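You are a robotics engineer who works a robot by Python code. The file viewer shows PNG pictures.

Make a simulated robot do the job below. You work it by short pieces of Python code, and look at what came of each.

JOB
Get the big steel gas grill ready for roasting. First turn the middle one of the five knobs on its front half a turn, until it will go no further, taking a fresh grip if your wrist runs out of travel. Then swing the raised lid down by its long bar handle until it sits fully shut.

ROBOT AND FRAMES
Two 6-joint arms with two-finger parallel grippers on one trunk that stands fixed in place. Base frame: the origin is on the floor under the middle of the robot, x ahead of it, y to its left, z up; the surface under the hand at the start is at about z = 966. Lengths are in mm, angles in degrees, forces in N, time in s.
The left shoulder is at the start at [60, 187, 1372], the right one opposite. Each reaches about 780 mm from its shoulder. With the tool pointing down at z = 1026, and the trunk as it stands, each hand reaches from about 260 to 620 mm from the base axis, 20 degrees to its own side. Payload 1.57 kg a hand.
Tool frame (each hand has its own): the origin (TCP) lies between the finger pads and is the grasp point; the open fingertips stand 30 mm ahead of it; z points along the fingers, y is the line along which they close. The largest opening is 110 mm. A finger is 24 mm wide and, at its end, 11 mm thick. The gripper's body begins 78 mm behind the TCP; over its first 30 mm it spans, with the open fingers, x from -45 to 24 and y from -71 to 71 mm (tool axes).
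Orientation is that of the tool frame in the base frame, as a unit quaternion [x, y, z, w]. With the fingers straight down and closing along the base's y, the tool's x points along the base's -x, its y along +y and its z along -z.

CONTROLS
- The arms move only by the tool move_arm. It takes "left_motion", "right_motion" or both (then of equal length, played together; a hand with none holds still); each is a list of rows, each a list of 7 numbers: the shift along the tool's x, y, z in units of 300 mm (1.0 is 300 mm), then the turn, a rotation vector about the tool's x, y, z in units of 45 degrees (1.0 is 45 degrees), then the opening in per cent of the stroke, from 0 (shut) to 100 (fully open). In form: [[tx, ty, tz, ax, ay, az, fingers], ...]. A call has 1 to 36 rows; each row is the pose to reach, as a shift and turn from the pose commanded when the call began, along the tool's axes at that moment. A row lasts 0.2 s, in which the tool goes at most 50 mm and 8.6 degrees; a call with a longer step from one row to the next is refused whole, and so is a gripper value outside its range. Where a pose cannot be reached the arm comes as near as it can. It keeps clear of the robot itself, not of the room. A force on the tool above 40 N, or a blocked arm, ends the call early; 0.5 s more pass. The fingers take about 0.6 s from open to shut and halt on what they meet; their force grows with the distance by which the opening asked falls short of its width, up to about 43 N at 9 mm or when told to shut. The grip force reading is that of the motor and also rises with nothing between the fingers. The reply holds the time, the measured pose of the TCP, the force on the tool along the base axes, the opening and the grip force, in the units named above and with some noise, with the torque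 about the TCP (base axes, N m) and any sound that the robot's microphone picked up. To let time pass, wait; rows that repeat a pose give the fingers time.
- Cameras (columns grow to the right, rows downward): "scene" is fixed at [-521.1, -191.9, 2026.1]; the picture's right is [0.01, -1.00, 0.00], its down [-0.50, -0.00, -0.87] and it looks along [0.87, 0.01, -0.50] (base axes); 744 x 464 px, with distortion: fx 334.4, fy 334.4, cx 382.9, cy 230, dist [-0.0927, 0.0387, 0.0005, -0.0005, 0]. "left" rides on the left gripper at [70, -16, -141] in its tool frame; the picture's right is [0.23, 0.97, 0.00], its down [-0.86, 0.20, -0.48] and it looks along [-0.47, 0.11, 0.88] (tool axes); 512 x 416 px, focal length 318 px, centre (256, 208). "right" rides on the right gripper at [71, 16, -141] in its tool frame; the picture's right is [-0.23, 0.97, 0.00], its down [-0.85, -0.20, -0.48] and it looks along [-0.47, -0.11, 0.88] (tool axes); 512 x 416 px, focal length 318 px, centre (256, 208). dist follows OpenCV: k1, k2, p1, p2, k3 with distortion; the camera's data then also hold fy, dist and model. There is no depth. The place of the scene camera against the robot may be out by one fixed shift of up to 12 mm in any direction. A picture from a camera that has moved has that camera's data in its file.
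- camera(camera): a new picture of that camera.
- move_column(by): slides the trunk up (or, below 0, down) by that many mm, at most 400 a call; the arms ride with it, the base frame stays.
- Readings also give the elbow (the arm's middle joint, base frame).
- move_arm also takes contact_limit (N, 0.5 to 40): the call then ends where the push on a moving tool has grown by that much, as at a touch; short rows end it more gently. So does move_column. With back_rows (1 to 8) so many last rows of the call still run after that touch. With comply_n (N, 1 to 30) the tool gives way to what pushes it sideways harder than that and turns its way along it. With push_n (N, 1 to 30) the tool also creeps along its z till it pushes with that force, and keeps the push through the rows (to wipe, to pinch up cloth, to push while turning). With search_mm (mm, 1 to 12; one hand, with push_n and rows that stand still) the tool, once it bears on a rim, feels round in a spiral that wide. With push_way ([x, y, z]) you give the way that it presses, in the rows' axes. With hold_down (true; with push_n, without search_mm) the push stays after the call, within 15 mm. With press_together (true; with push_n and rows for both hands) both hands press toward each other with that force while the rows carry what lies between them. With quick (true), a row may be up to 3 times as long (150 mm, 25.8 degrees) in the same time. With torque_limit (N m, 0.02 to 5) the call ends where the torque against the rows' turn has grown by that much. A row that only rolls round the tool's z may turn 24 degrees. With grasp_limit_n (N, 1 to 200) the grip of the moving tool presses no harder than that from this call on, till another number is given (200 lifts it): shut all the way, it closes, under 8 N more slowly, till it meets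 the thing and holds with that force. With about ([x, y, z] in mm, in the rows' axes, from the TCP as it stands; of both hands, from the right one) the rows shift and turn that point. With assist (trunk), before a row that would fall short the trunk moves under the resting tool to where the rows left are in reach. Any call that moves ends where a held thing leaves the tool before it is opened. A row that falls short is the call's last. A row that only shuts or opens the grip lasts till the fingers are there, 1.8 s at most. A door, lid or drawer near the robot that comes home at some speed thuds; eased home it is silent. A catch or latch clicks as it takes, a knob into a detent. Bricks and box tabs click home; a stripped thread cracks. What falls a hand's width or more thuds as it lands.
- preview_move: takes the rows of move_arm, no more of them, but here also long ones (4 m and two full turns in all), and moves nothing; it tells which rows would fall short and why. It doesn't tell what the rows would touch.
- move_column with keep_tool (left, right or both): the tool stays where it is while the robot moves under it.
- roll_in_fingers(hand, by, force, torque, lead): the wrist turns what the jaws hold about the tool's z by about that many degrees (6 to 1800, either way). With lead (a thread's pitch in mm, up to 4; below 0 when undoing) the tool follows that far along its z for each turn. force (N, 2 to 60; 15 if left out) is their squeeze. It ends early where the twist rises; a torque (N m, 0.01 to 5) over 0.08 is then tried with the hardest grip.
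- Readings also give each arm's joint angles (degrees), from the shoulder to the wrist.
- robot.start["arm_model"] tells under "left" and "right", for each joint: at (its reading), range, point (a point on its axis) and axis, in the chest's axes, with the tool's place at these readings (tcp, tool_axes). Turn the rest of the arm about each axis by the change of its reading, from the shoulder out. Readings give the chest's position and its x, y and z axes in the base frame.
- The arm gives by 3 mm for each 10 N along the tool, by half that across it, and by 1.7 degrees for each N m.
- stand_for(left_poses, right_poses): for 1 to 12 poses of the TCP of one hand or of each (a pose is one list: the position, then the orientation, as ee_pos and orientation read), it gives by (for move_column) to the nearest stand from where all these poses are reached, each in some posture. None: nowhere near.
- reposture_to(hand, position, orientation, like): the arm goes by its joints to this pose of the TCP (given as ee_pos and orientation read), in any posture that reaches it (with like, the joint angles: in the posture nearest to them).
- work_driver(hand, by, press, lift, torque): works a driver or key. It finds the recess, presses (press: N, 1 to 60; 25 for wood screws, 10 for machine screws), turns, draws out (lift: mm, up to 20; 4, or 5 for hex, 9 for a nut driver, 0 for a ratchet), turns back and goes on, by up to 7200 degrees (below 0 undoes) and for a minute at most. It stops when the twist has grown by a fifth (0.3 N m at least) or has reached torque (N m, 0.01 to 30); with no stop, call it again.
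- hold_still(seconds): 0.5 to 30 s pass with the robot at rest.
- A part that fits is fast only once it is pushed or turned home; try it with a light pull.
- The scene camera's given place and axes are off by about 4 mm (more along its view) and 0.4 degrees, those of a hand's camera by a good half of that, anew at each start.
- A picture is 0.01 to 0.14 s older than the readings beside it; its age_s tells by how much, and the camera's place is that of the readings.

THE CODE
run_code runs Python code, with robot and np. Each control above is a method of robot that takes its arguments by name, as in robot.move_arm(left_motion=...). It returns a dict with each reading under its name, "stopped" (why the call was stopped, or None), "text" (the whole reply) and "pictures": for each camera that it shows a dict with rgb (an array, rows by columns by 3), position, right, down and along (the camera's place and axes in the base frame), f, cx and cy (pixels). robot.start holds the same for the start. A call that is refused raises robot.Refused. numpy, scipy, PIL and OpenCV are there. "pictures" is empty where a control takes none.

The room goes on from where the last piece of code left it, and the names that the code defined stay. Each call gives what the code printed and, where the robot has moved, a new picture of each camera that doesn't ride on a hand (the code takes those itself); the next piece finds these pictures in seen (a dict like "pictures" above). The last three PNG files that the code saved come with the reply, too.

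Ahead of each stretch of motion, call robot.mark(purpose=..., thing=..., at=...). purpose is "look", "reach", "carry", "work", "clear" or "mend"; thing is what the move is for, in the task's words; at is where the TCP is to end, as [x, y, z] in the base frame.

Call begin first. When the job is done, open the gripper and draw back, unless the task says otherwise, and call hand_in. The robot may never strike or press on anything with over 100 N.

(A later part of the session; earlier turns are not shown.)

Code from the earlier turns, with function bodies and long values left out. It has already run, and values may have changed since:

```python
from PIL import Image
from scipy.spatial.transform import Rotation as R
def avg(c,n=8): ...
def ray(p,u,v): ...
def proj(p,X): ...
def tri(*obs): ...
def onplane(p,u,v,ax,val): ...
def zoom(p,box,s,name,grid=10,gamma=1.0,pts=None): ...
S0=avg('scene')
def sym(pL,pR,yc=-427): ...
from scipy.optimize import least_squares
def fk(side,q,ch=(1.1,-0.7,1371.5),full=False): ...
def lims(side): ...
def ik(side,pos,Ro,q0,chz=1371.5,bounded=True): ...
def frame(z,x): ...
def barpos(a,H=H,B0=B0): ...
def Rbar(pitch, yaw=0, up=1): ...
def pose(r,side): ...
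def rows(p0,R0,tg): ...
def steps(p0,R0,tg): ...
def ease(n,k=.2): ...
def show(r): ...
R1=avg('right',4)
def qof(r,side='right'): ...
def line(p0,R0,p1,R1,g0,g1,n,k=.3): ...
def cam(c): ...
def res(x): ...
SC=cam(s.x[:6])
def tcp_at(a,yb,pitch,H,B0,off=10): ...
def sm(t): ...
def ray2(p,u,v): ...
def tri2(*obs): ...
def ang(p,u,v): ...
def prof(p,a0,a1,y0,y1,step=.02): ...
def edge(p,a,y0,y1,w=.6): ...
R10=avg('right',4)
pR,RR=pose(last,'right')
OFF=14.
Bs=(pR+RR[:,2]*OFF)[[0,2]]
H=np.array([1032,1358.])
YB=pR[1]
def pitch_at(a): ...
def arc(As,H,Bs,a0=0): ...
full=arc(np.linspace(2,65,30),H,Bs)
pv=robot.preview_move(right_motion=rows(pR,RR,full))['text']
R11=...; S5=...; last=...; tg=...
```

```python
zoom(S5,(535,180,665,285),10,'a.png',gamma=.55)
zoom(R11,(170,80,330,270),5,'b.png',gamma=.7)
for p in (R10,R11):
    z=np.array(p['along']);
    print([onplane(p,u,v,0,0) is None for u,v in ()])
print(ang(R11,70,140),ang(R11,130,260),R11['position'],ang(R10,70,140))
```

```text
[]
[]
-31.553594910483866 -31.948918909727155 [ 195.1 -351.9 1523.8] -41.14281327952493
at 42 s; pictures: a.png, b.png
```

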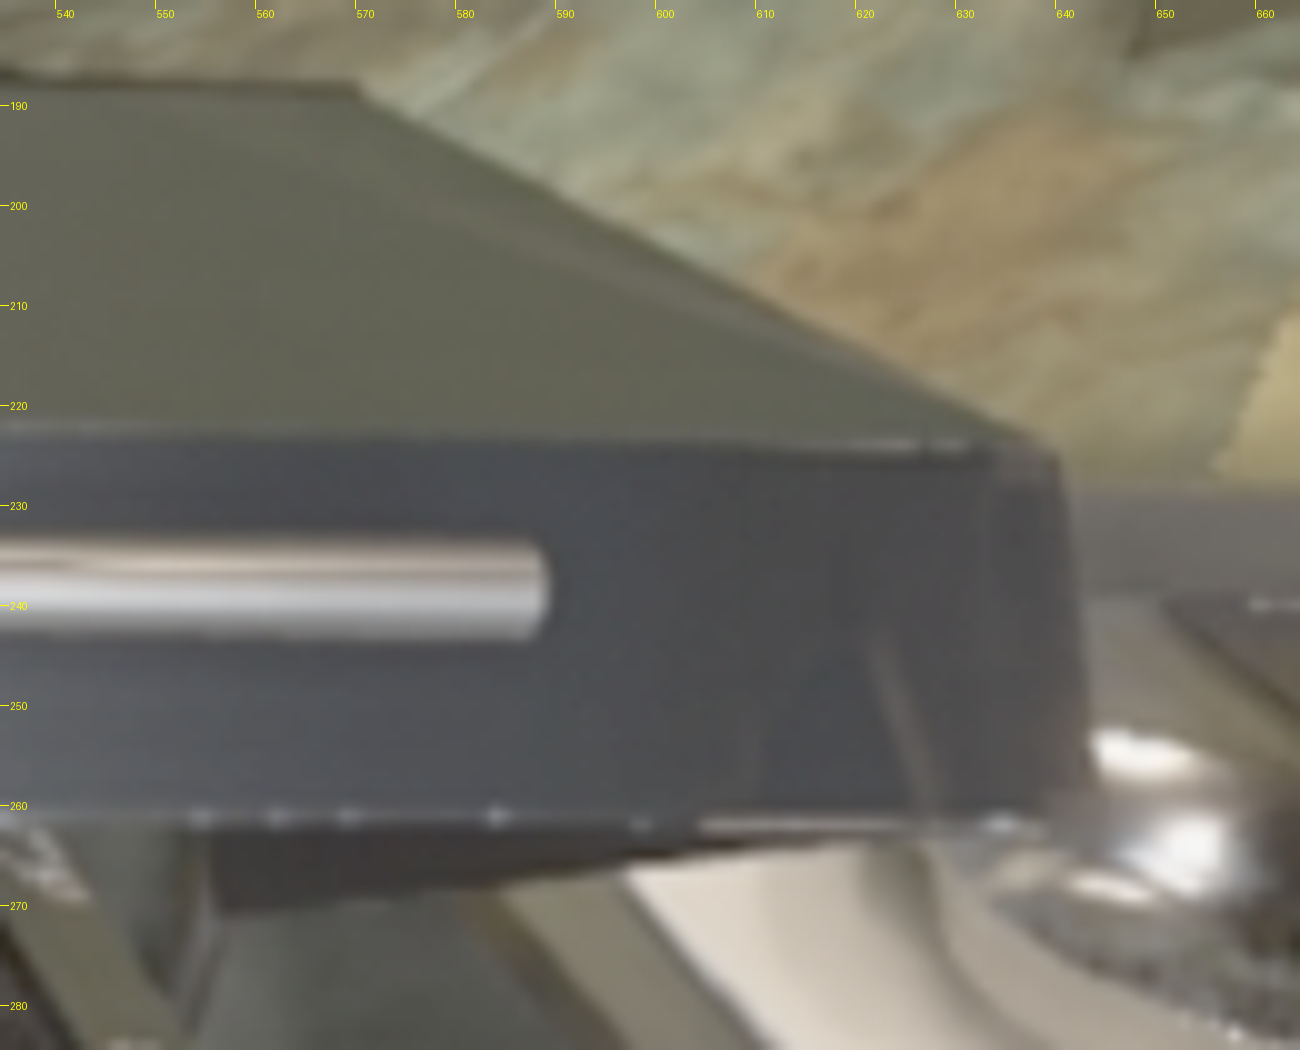

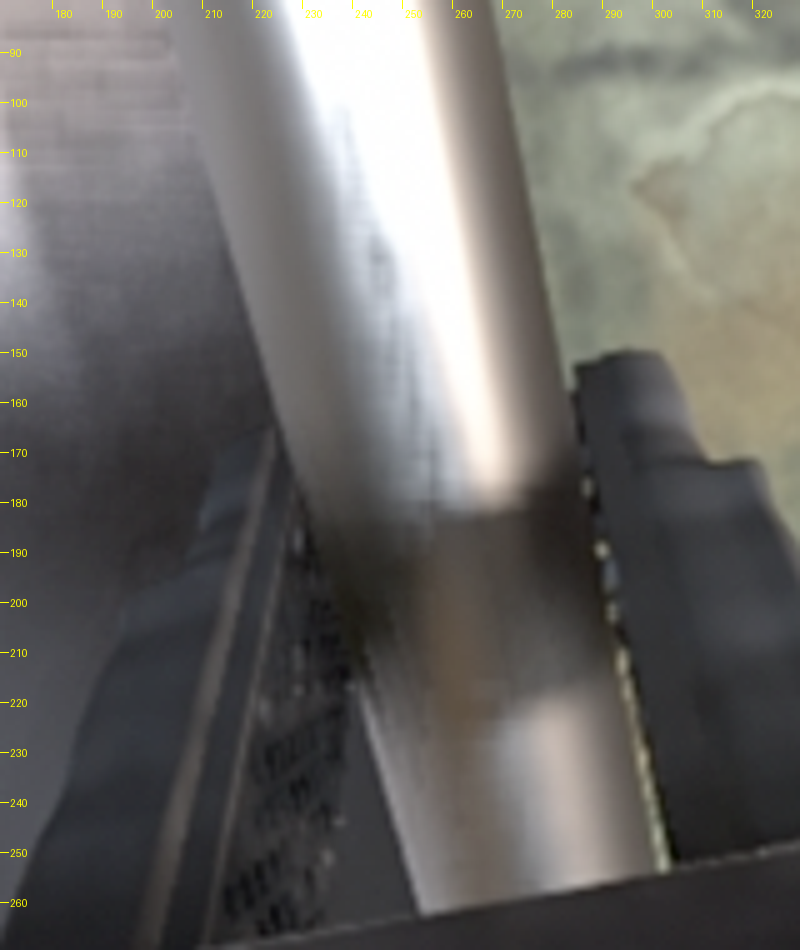

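```python
pR,RR=pose(last,'right')
B1=(pR+RR[:,2]*OFF)[[0,2]];print(Bs,B1)
def rot2(P,Hh,a):return barpos(a,np.array(Hh),np.array(P))
obs=dict(fb=((659,181.7),(644.3,262.3)),ft=((643,153.8),(640,224.5)),sc=((572.5,262),(556,271)),bar=((591.3,152.2),(586.5,238.6)))
def res(x):
    Hh=x[:2];a=x[2];yw=x[3];r=[]
    P=dict(fb=x[4:6],ft=x[6:8],sc=x[8:10],bar=x[10:12]);Y=dict(fb=yw,ft=yw,sc=yw+8,bar=x[12])
    for n in obs:
        p0=P[n];p1=rot2(p0,Hh,a)
        r+=list((proj(SC,[p0[0],Y[n],p0[1]])[0]-obs[n][0])/.6)+list((proj(SC,[p1[0],Y[n],p1[1]])[0]-obs[n][1])/.6)
    r+=list((P['fb']-[410,1681.5])/2.5)
    r+=list((P['bar']-Bs)/[4,2])+list(((rot2(P['bar'],Hh,a)-P['bar'])-(B1-Bs))/1.5)
    return np.array(r)
s=least_squares(res,[1022,1343,22,-1040,410,1681,520,1735,664,1198,460,1750,-815]);x=s.x
print(x,s.cost,np.sqrt(np.diag(np.linalg.inv(s.jac.T@s.jac)))[:3]);print(s.fun)
Hn=x[:2]
from scipy.optimize import brentq
th=brentq(lambda a:rot2(x[4:6],Hn,a)[1]-966,40,80);print('close angle',th,rot2(x[4:6],Hn,th),rot2(x[8:10],Hn,th),rot2(x[6:8],Hn,th),'bar',rot2(B1,Hn,th-x[2]))
```

```text
[ 460.36 1750.  ] [ 349.6  1512.44]
[  992.17  1358.75    22.72 -1037.4    411.78  1679.57   521.12  1736.13   669.78  1194.2    455.51  1750.71  -819.47] 6.111800288323575 [11.9   5.46  0.44]
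[ 0.22 -0.44  0.47  0.41 -1.01 -1.24 -0.01  1.34 -0.67  0.58  1.21 -0.44 -0.17  0.68  0.16 -1.06  0.71 -0.77 -1.21  0.35  0.67 -0.12]
close angle 65.24827045294543 [457.82 966.  ] [1006.62  997.07] [ 452.24 1088.97] bar [ 414.72 1037.7 ]
at 42 s; pictures: none, as the robot has not moved
```

```python
pc,Rc,_=tg[-1]
H=np.array([1000,1355.])
tg=arc(22.5+31*ease(17,.25),H,B1,22.5)
print(steps(pc,Rc,tg).max(0),tg[-1][0])
rr=rows(pc,Rc,tg)
pv=robot.preview_move(right_motion=rr)['text'];print(pv)
if 'every row' in pv:
    last=robot.move_arm(right_motion=rr)
    show(last)
    R12=avg('right',4);S6=avg('scene',8)
    zoom(R12,(0,0,512,416),2,'a.png',grid=50,gamma=.7)
    zoom(S6,(520,240,640,360),10,'b.png',gamma=.55)
```

```text
[28.6   0.98] [ 347.79 -423.9  1151.7 ]
every row is in reach
time_s: 45.8
left_ee_pos: [260.1, 330.1, 1425.3]
left_orientation: [0.0, 1.0, 0.002, 0.001]
left_contact_force: [0.9, -0.3, 0.3]
left_torque: [0.0, 0.02, 0.0]
left_gripper_width: 110.1
left_gripper_force: 0.1
left_joint angles: [35.5, -7.4, 0.0, 99.3, 0.0, 88.1, -35.5]
left_elbow: [58.5, 185.9, 1640.5]
right_ee_pos: [342.4, -424.1, 1153.6]
right_orientation: [0.434, 0.438, 0.558, 0.556]
right_contact_force: [-3.9, 0.5, 4.9]
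right_torque: [0.01, -0.3, 0.02]
right_gripper_width: 28.9
right_gripper_force: 18.3
right_joint angles: [78.4, 85.5, 0.0, 112.3, 96.5, 106.6, -108.4]
right_elbow: [120.7, -468.5, 1346.3]
right joints allow a turn about the tool's z of: [280.0, -60.0]
trunk travel left (down, up): [-884.0, 106.0]
chest position: [-3.0, -1.2, 1355.3]
chest axes: [[1.0, 0.0, 0.0017], [0.0, 1.0, 0.0003], [-0.0017, -0.0003, 1.0]]
at 46 s; pictures: scene, a.png, b.png
```

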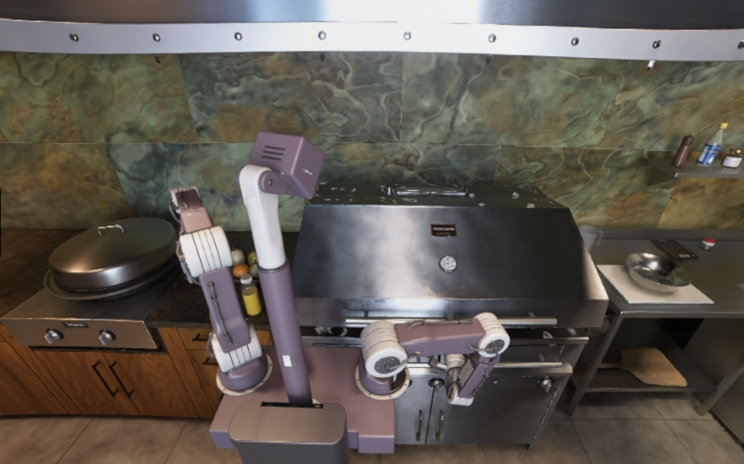

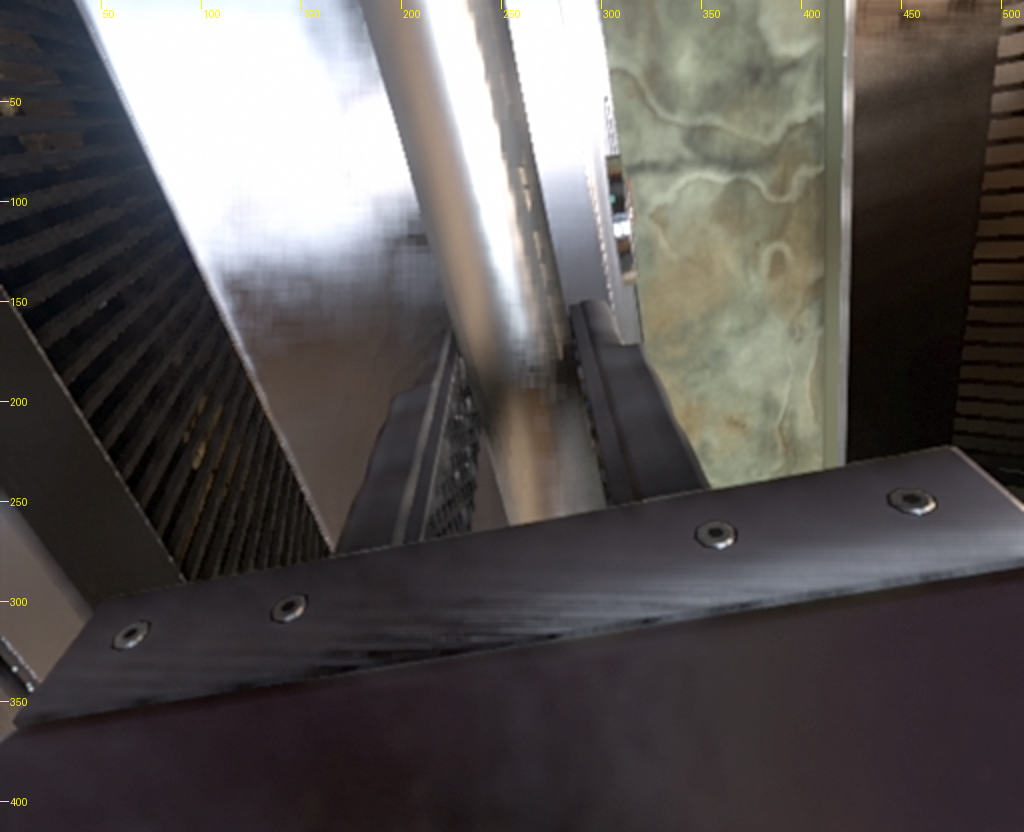

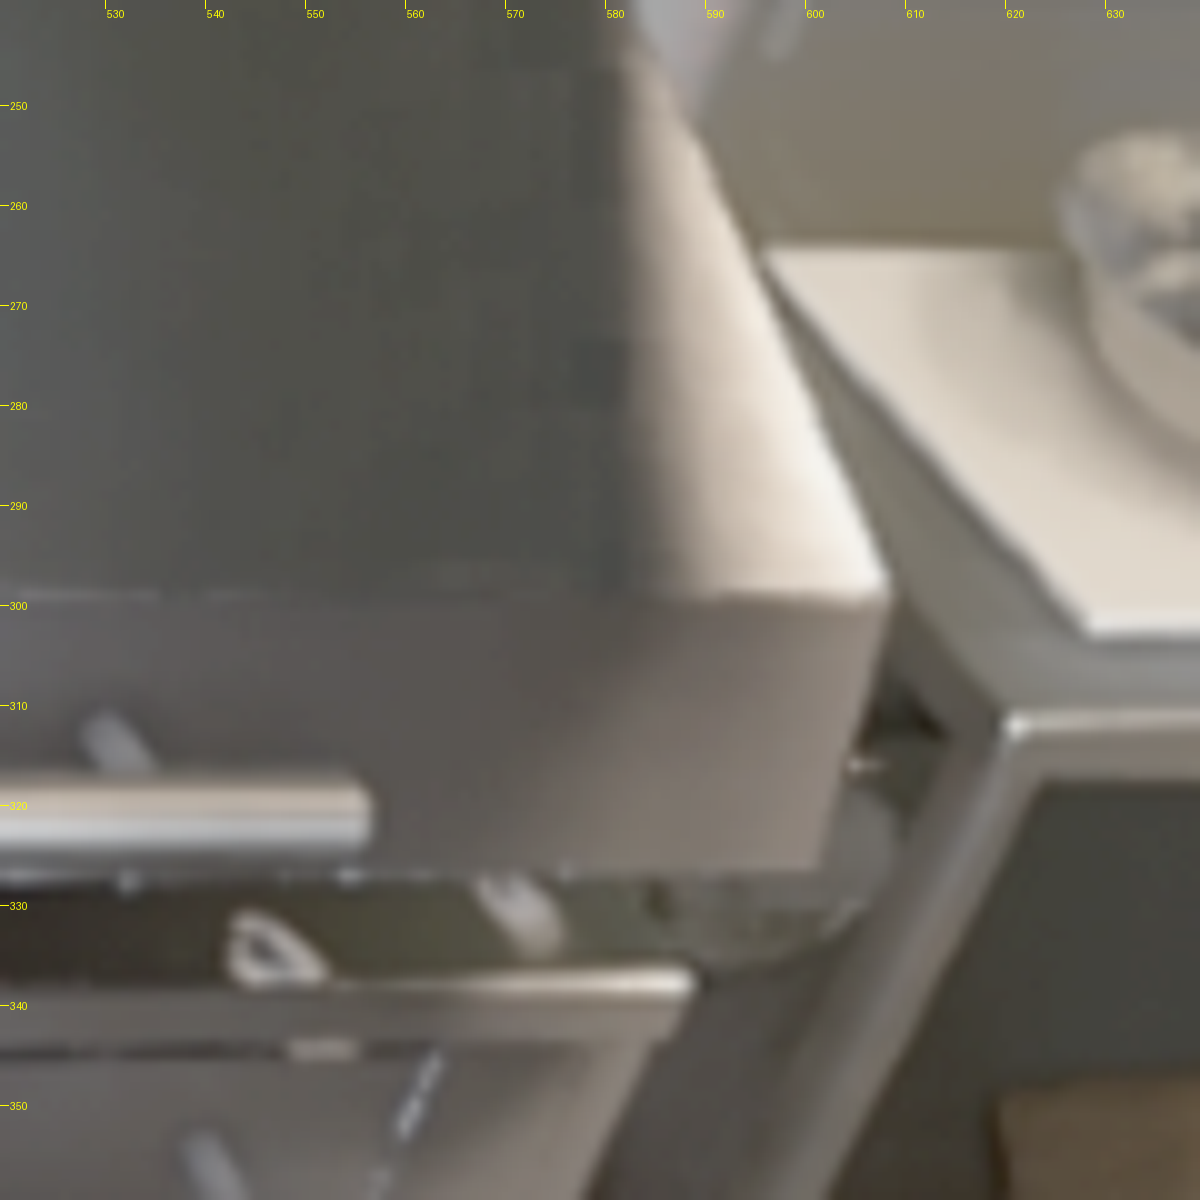

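```python
pR,RR=pose(last,'right')
B2=(pR+RR[:,2]*OFF)[[0,2]]
s=least_squares(lambda c:[np.linalg.norm(b-c[:2])-c[2] for b in(Bs,B1,B2)],[1000,1355,670]);H=s.x[:2];print(s.x,B2)
def angle(b):v=b-H;return np.degrees(np.arctan2(v[1],-v[0]))
a2=angle(Bs)-angle(B2);print(angle(Bs)-angle(B1),a2)
fb2=onplane(SC,601.3,326.5,1,-1037.4)[[0,2]];ft2=onplane(SC,608.3,298.5,1,-1037.4)[[0,2]]
print('fb',fb2,rot2([411,1681],H,a2),'ft',ft2,np.degrees(np.arctan2(*(ft2-fb2))))
print('edge by hand cam',tri2((R12,103,140),(SC,560,327.3)))
for d in (6,8,9,10,11,12,13,14):print(d,rot2(fb2,H,d),rot2(B2,H,d))
```

```text
[1015.41 1346.62  686.15] [ 355.99 1156.96]
22.023064437858864 52.05365145763189
fb [ 381.2 1094.2] [ 380.05 1075.61] ft [ 407.7 1212.9] 12.585015090981983
edge by hand cam (array([ 386.22, 1086.67]), [0.0, 0.0])
6 [ 411.06 1029.29] [ 379.43 1089.07]
8 [ 422.5  1008.39] [ 388.8  1067.03]
9 [428.5 998.1] [ 393.78 1056.14]
10 [434.67 987.91] [ 398.94 1045.34]
11 [441.02 977.82] [ 404.29 1034.62]
12 [447.54 967.86] [ 409.83 1024.01]
13 [454.24 958.  ] [ 415.55 1013.49]
14 [461.1  948.27] [ 421.46 1003.07]
at 46 s; pictures: none, as the robot has not moved
```

```python
pc,Rc,_=tg[-1]
As=np.r_[np.arange(1,10,1.2),np.arange(10,14.6,.5)]
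tg=[]
for d in As:
    b=rot2(B2,H,d);M=Rbar(pitch_at(53.5+d),0,1)
    tg.append((np.array([b[0],YB,b[1]])-M[:,2]*OFF+np.array([2,0,0]),M,0))
rr=rows(pc,Rc,tg)
pv=robot.preview_move(right_motion=rr)['text'];print(pv)
if 'every row' in pv:
    last=robot.move_arm(right_motion=rr,contact_limit=12)
    show(last)
    R13=avg('right',4);S7=avg('scene',8)
    zoom(R13,(0,0,512,416),2,'a.png',grid=50,gamma=.7)
    zoom(S7,(520,270,620,370),10,'b.png',gamma=.55)
```

```text
every row is in reach
time_s: 51.8
left_ee_pos: [260.6, 330.4, 1425.1]
left_orientation: [0.0, 1.0, 0.002, 0.001]
left_contact_force: [0.1, -0.1, 0.3]
left_torque: [-0.03, 0.01, 0.0]
left_gripper_width: 110.1
left_gripper_force: 0.2
left_joint angles: [35.5, -7.4, 0.0, 99.2, -0.1, 88.1, -35.5]
left_elbow: [58.5, 185.9, 1640.5]
right_ee_pos: [387.7, -423.2, 1036.5]
right_orientation: [0.411, 0.413, 0.575, 0.574]
right_contact_force: [-2.6, -2.0, 5.3]
right_torque: [0.03, -0.18, 0.06]
right_gripper_width: 28.9
right_gripper_force: 18.0
right_joint angles: [67.6, 113.4, 0.0, 72.3, 110.3, 110.8, -95.8]
right_elbow: [154.6, -418.4, 1211.3]
right joints allow a turn about the tool's z of: [260.0, -70.0]
trunk travel left (down, up): [-884.0, 106.0]
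chest position: [-1.4, -0.5, 1355.5]
chest axes: [[1.0, 0.0, 0.0013], [0.0, 1.0, 0.0001], [-0.0013, -0.0001, 1.0]]
stopped in row 12 (right hand): the force on the tool changed by as much as was asked; the commanded pose now lies on the row's line, as far along as the tool got
at 52 s; pictures: scene, a.png, b.png
```

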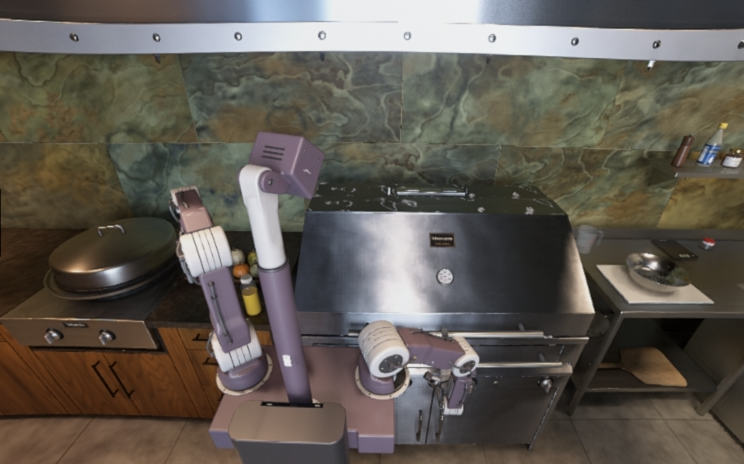

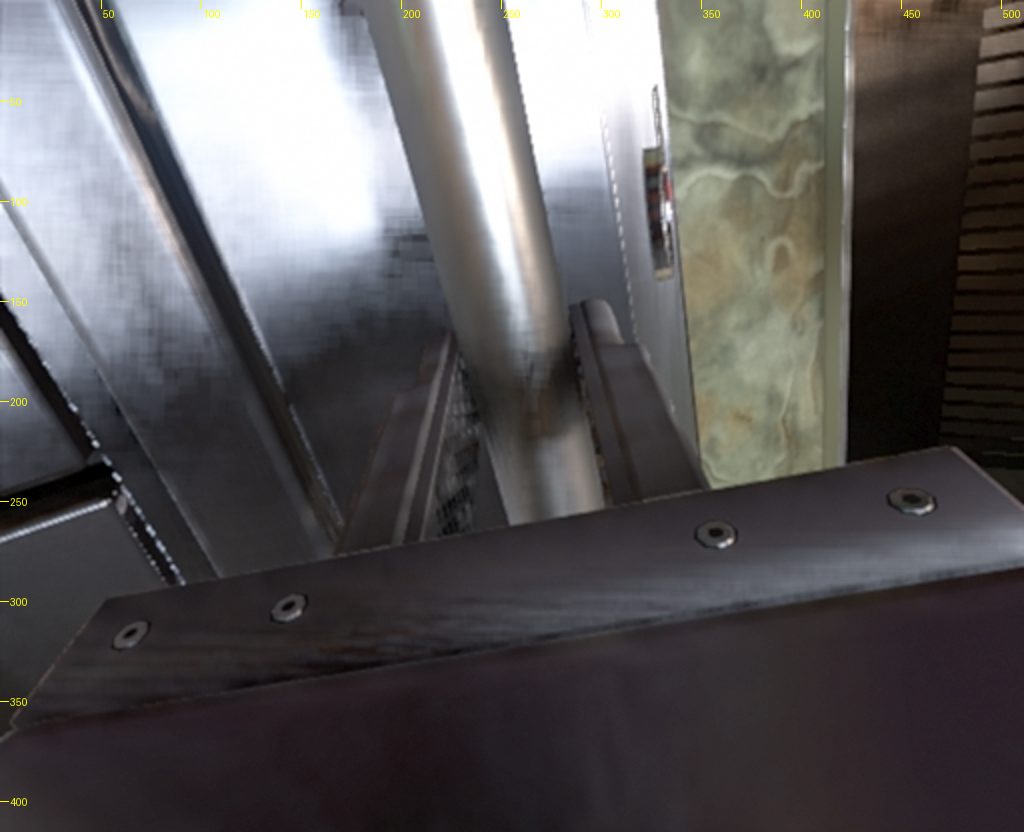

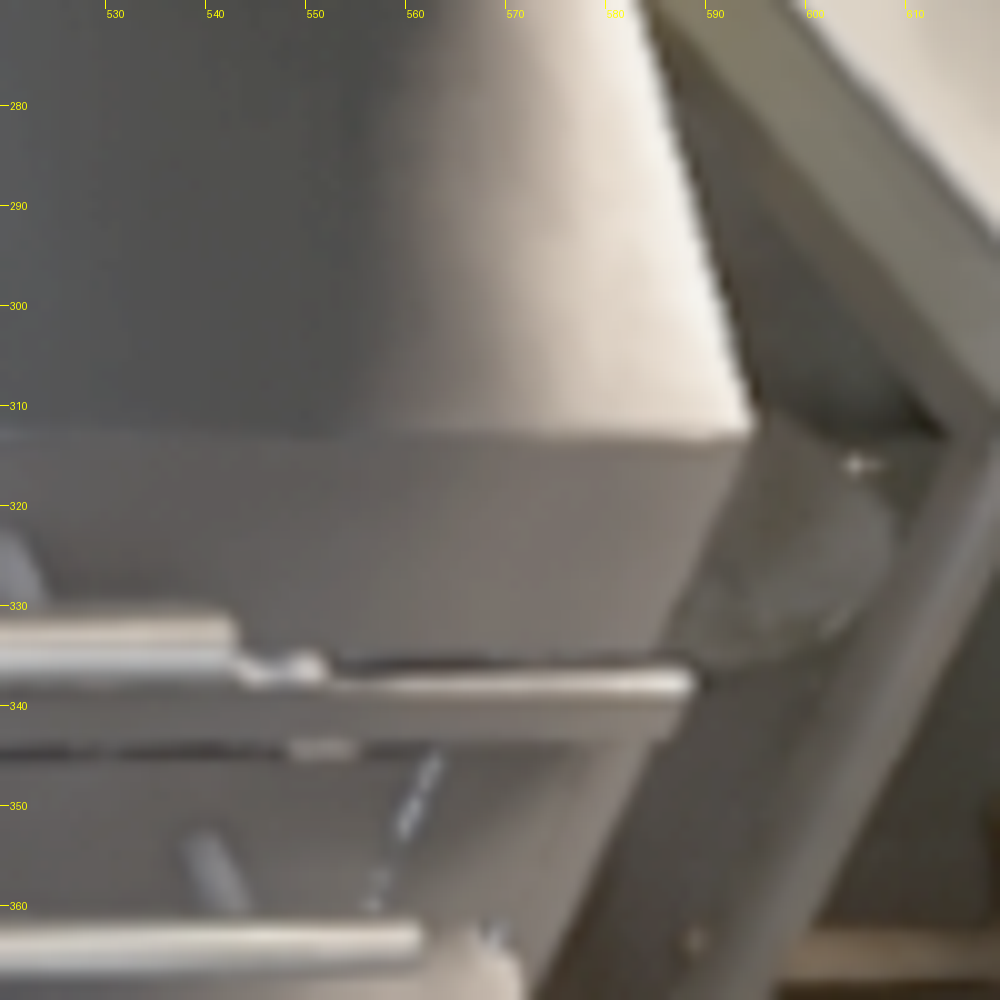

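```python
fb3=onplane(SC,585.3,335.3,1,-1037.4)[[0,2]];ft3=onplane(SC,594.7,312.7,1,-1037.4)[[0,2]]
print(fb3,ft3,np.degrees(np.arctan2(*(ft3-fb3))))
print('lid edge',tri2((R13,112,140),(SC,565,335.3)),'rim edge',tri2((R13,97,140),(SC,565,337.6)))
print('rim front from low view',onplane(R1,250,58,0,443),onplane(R1,100,94,0,443))
zoom(R13,(40,70,190,290),5,'a.png',gamma=.6)
zoom(R12,(0,120,150,340),5,'b.png',gamma=.6)
```

```text
[436.2 986.9] [ 440.3 1110.2] 1.904510718266478
lid edge (array([446.96, 976.48]), [0.0, 0.0]) rim edge (array([439.88, 970.43]), [0.0, 0.0])
rim front from low view [ 443.  -435.4  963. ] [ 443.  -306.2  965.2]
at 52 s; pictures: a.png, b.png
```

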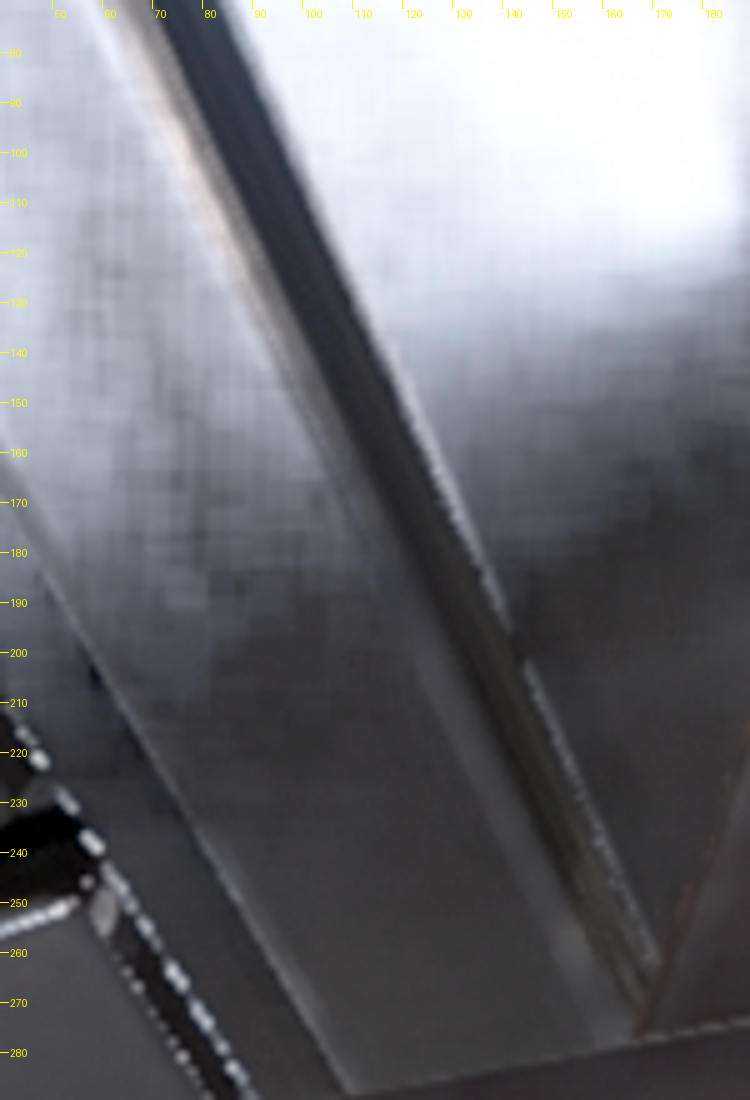

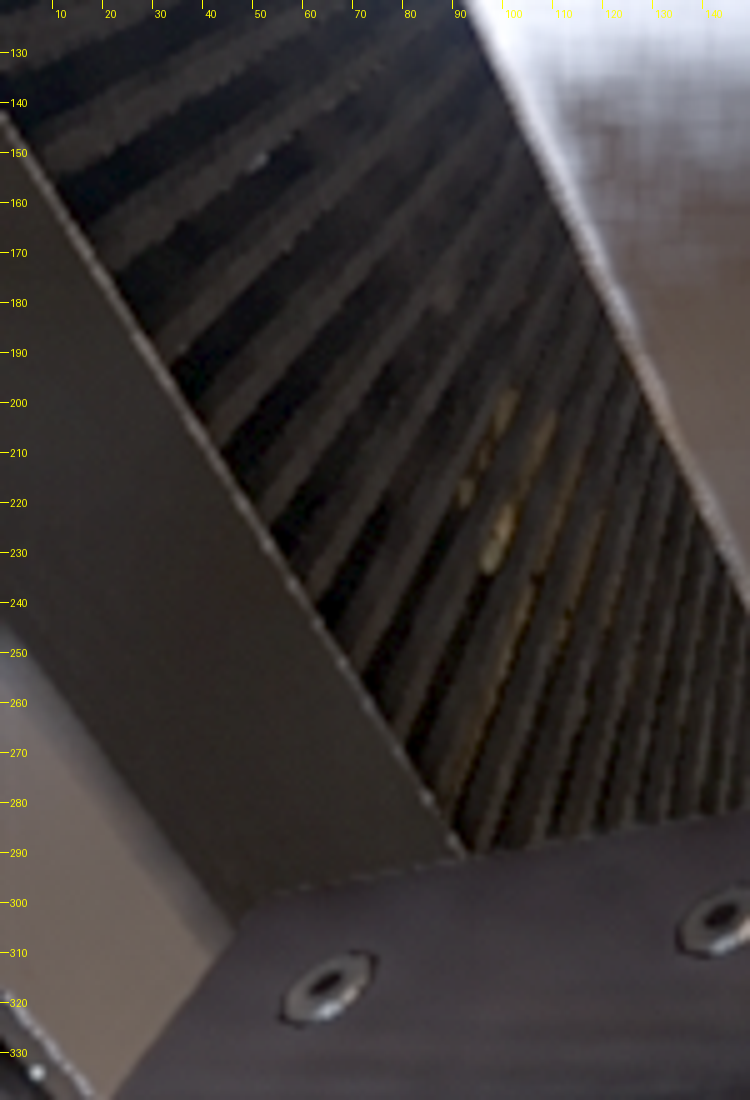

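```python
pR,RR=pose(last,'right')
tdir=RR.T@np.array([0.45,0,-0.893])
rr=[[*(tdir*d/300),0,0,0,0] for d in (2,4,6,8,10)]
rr=[[float(v) for v in r] for r in rr]
last=robot.move_arm(right_motion=rr,contact_limit=18)
show(last)
print(pose(last,'right')[0]-pR)
R14=avg('right',4)
zoom(R14,(40,70,190,290),5,'a.png',gamma=.6)
```

```text
time_s: 53.4
left_ee_pos: [259.5, 331.8, 1425.0]
left_orientation: [0.0, 1.0, 0.002, 0.001]
left_contact_force: [-0.5, 0.1, 0.7]
left_torque: [0.01, -0.01, -0.01]
left_gripper_width: 110.1
left_gripper_force: 0.0
left_joint angles: [35.5, -7.4, 0.0, 99.2, -0.1, 88.1, -35.5]
left_elbow: [58.5, 185.9, 1640.5]
right_ee_pos: [387.8, -423.2, 1036.5]
right_orientation: [0.41, 0.411, 0.576, 0.575]
right_contact_force: [-2.3, -1.6, 9.6]
right_torque: [0.13, 0.02, -0.05]
right_gripper_width: 28.9
right_gripper_force: 18.5
right_joint angles: [67.5, 113.5, 0.0, 72.1, 110.4, 110.9, -95.8]
right_elbow: [154.6, -418.4, 1211.3]
right joints allow a turn about the tool's z of: [260.0, -70.0]
trunk travel left (down, up): [-884.0, 106.0]
chest position: [-1.5, -0.3, 1355.5]
chest axes: [[1.0, 0.0001, 0.0014], [-0.0001, 1.0, -0.0001], [-0.0014, 0.0001, 1.0]]
stopped in row 5 (right hand): the force on the tool changed by as much as was asked; the commanded pose now lies on the row's line, as far along as the tool got
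[0.1 0.  0. ]
at 53 s; pictures: scene, a.png
```

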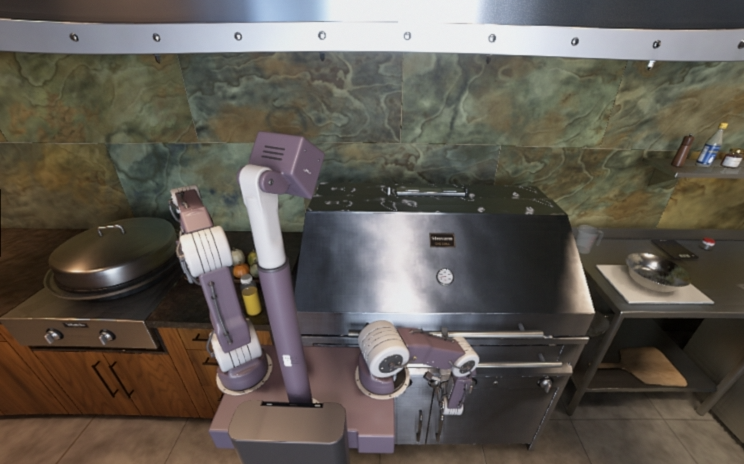

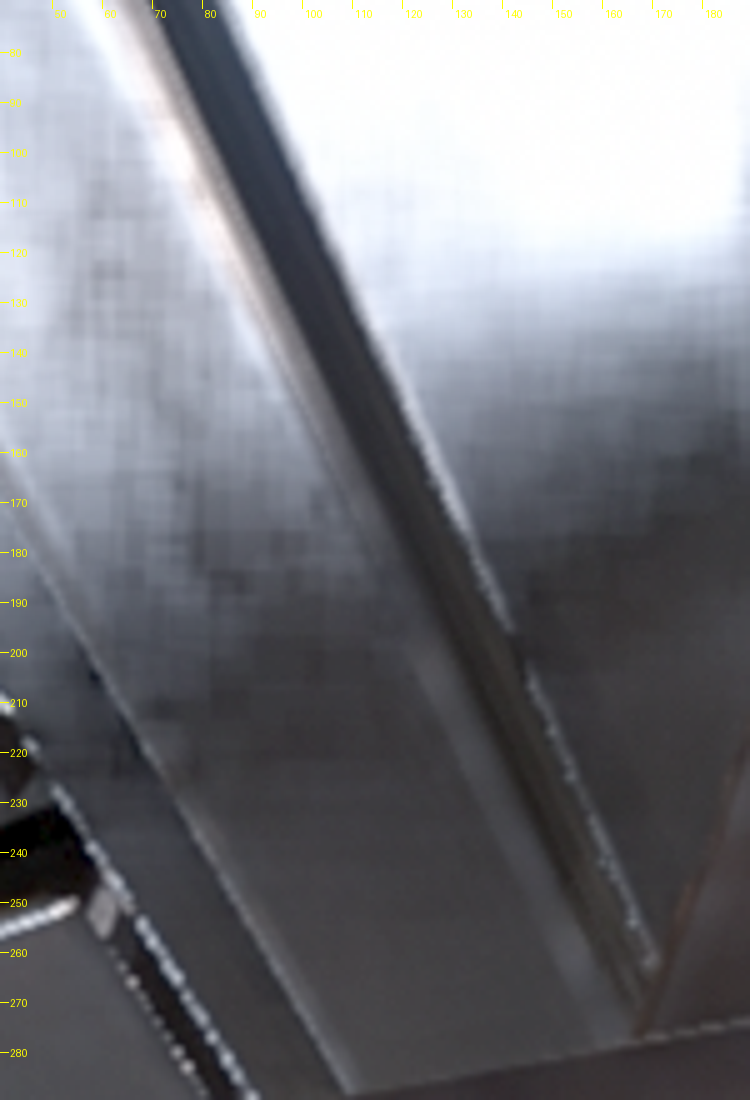

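```python
pR,RR=pose(last,'right')
tg=[(pR,RR,36),(pR,RR,44)]
Re=Rbar(-8,0,1);rv=R.from_matrix(RR.T@Re).as_rotvec()
for s in ease(8,.35):
    p=pR-RR[:,2]*95*s+np.array([0,-15,15])*sm((s-.35)/.65)
    tg.append((p,RR@R.from_rotvec(rv*sm((s-.3)/.7)).as_matrix(),44+56*sm((s-.3)/.7)))
rr=rows(pR,RR,tg)
pv=robot.preview_move(right_motion=rr)['text'];print(pv,tg[-1][0])
if 'every row' in pv:
    robot.mark(purpose='clear',thing='long bar handle of the lid',at=[float(v) for v in tg[-1][0]])
    last=robot.move_arm(right_motion=rr)
    show(last)
    R15=avg('right',4);S8=avg('scene',8)
    zoom(R15,(0,0,512,416),2,'a.png',grid=50,gamma=.7)
    zoom(S8,(280,170,620,430),4,'b.png',grid=20,gamma=.6)
    d=np.abs(S8['rgb'].astype(int)-S0['rgb'].astype(int)).max(2)
    Image.fromarray(np.clip(d*4,0,255).astype(np.uint8)).resize((1488,928)).save('c.png')
```

```text
every row is in reach [ 297.98 -438.39 1020.57]
time_s: 57.2
left_ee_pos: [263.3, 330.5, 1425.3]
left_orientation: [0.0, 1.0, 0.002, 0.0]
left_contact_force: [-0.2, 0.9, 0.9]
left_torque: [-0.01, -0.02, -0.01]
left_gripper_width: 110.1
left_gripper_force: 0.1
left_joint angles: [35.4, -7.4, 0.0, 99.2, -0.1, 88.1, -35.5]
left_elbow: [58.5, 185.9, 1640.5]
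right_ee_pos: [297.8, -439.4, 1019.8]
right_orientation: [0.471, 0.466, 0.528, 0.53]
right_contact_force: [0.5, 0.3, 0.1]
right_torque: [0.0, 0.03, 0.01]
right_gripper_width: 109.4
right_gripper_force: 0.0
right_joint angles: [90.6, 106.1, 0.0, 84.8, 88.4, 96.8, -100.8]
right_elbow: [58.3, -451.5, 1245.2]
right joints allow a turn about the tool's z of: [270.0, -70.0]
trunk travel left (down, up): [-884.0, 106.0]
chest position: [-1.1, -0.7, 1355.9]
chest axes: [[1.0, 0.0, 0.0003], [0.0, 1.0, 0.0008], [-0.0003, -0.0008, 1.0]]
at 57 s; pictures: scene, a.png, b.png, c.png
```

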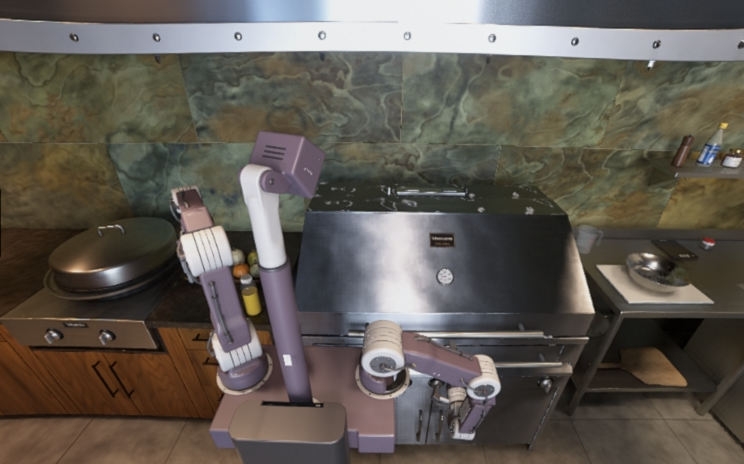

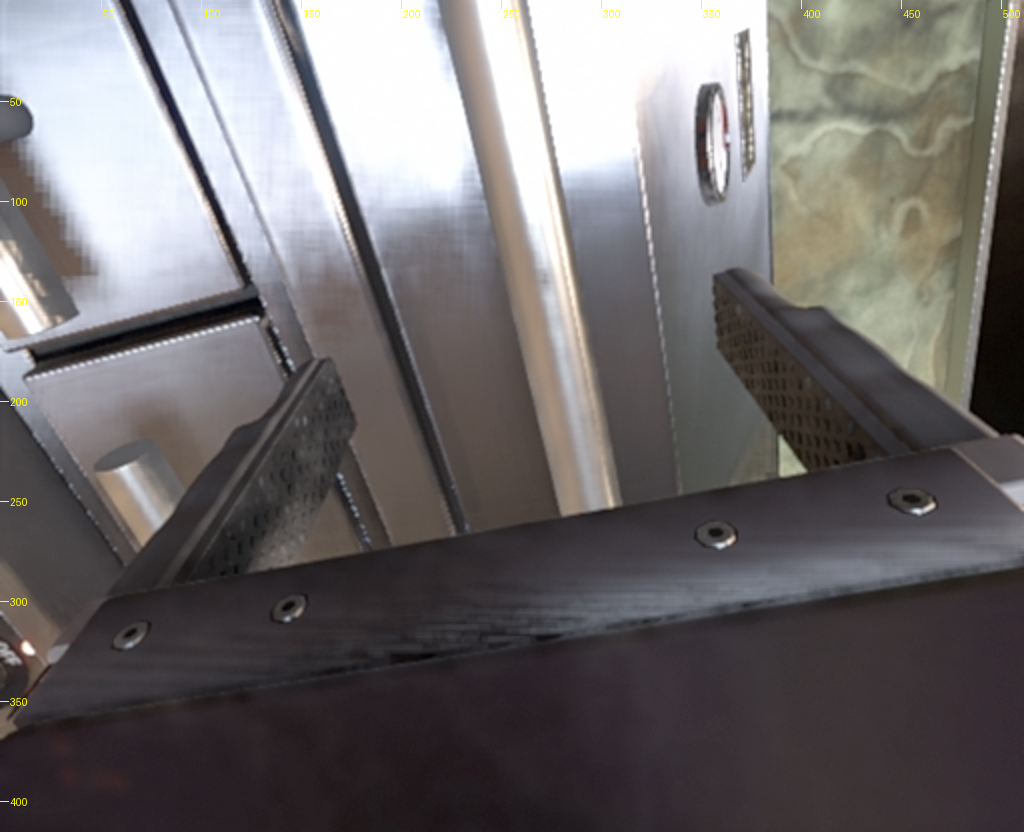

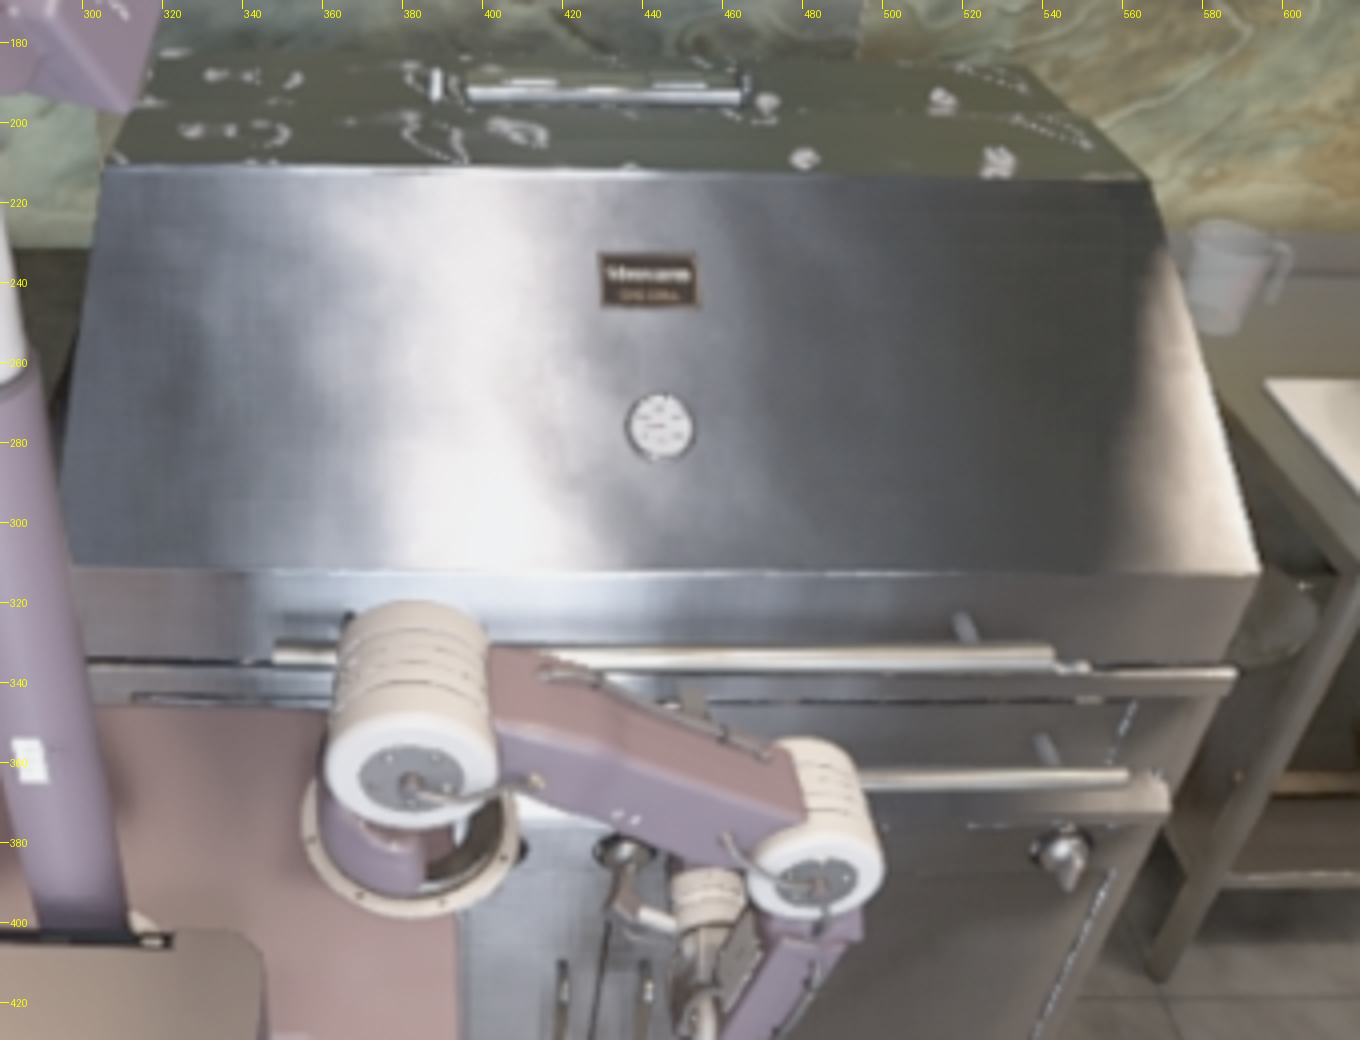

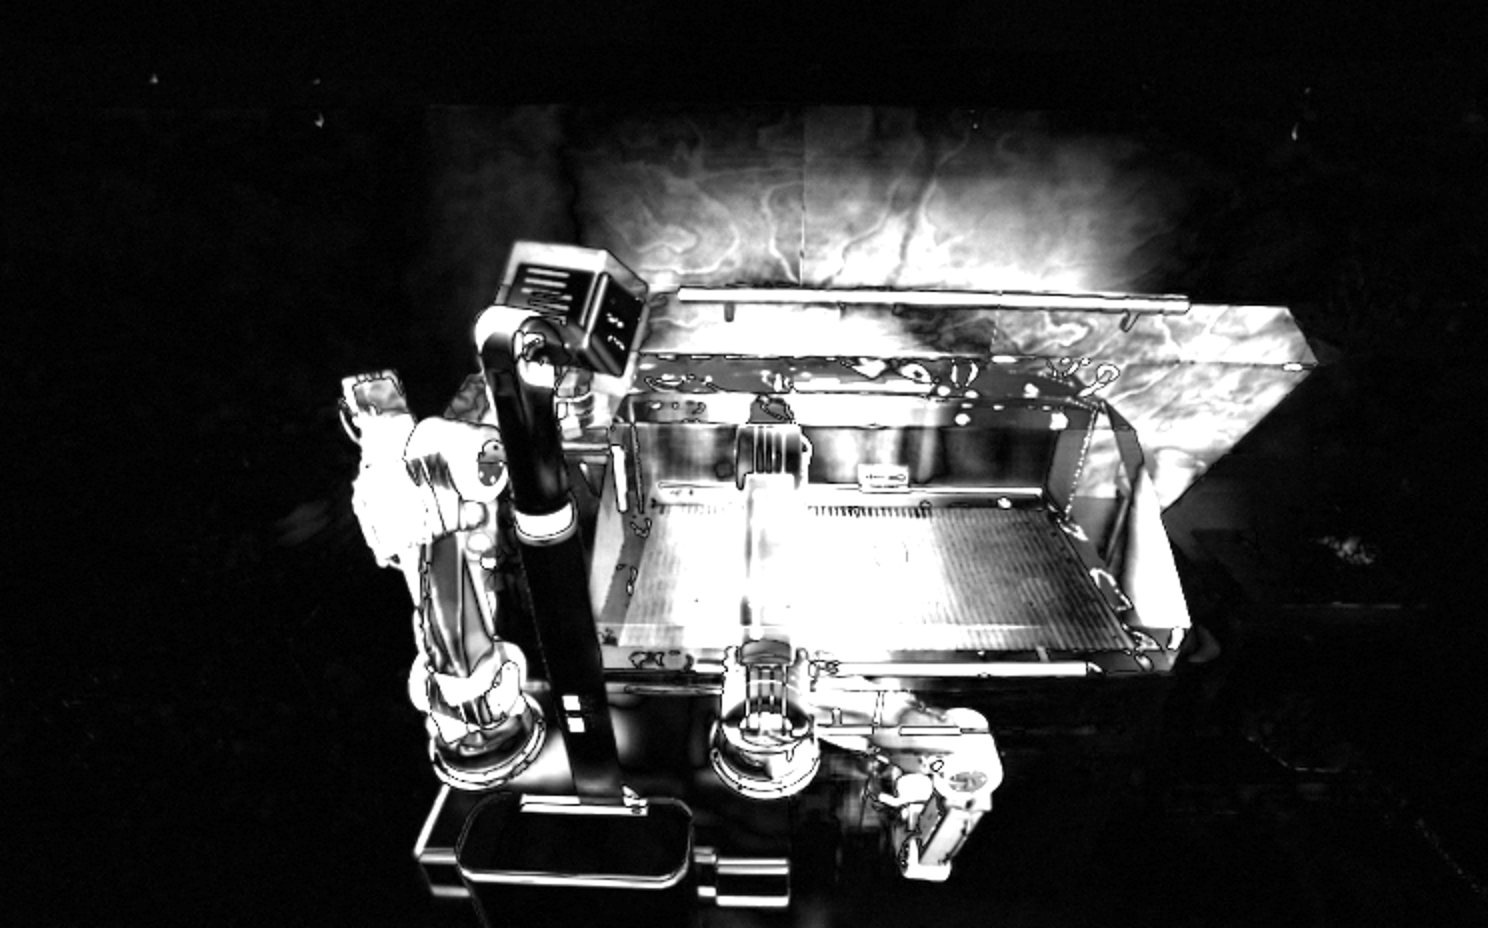

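Request:
hand_in()

```text
Handed in.
```

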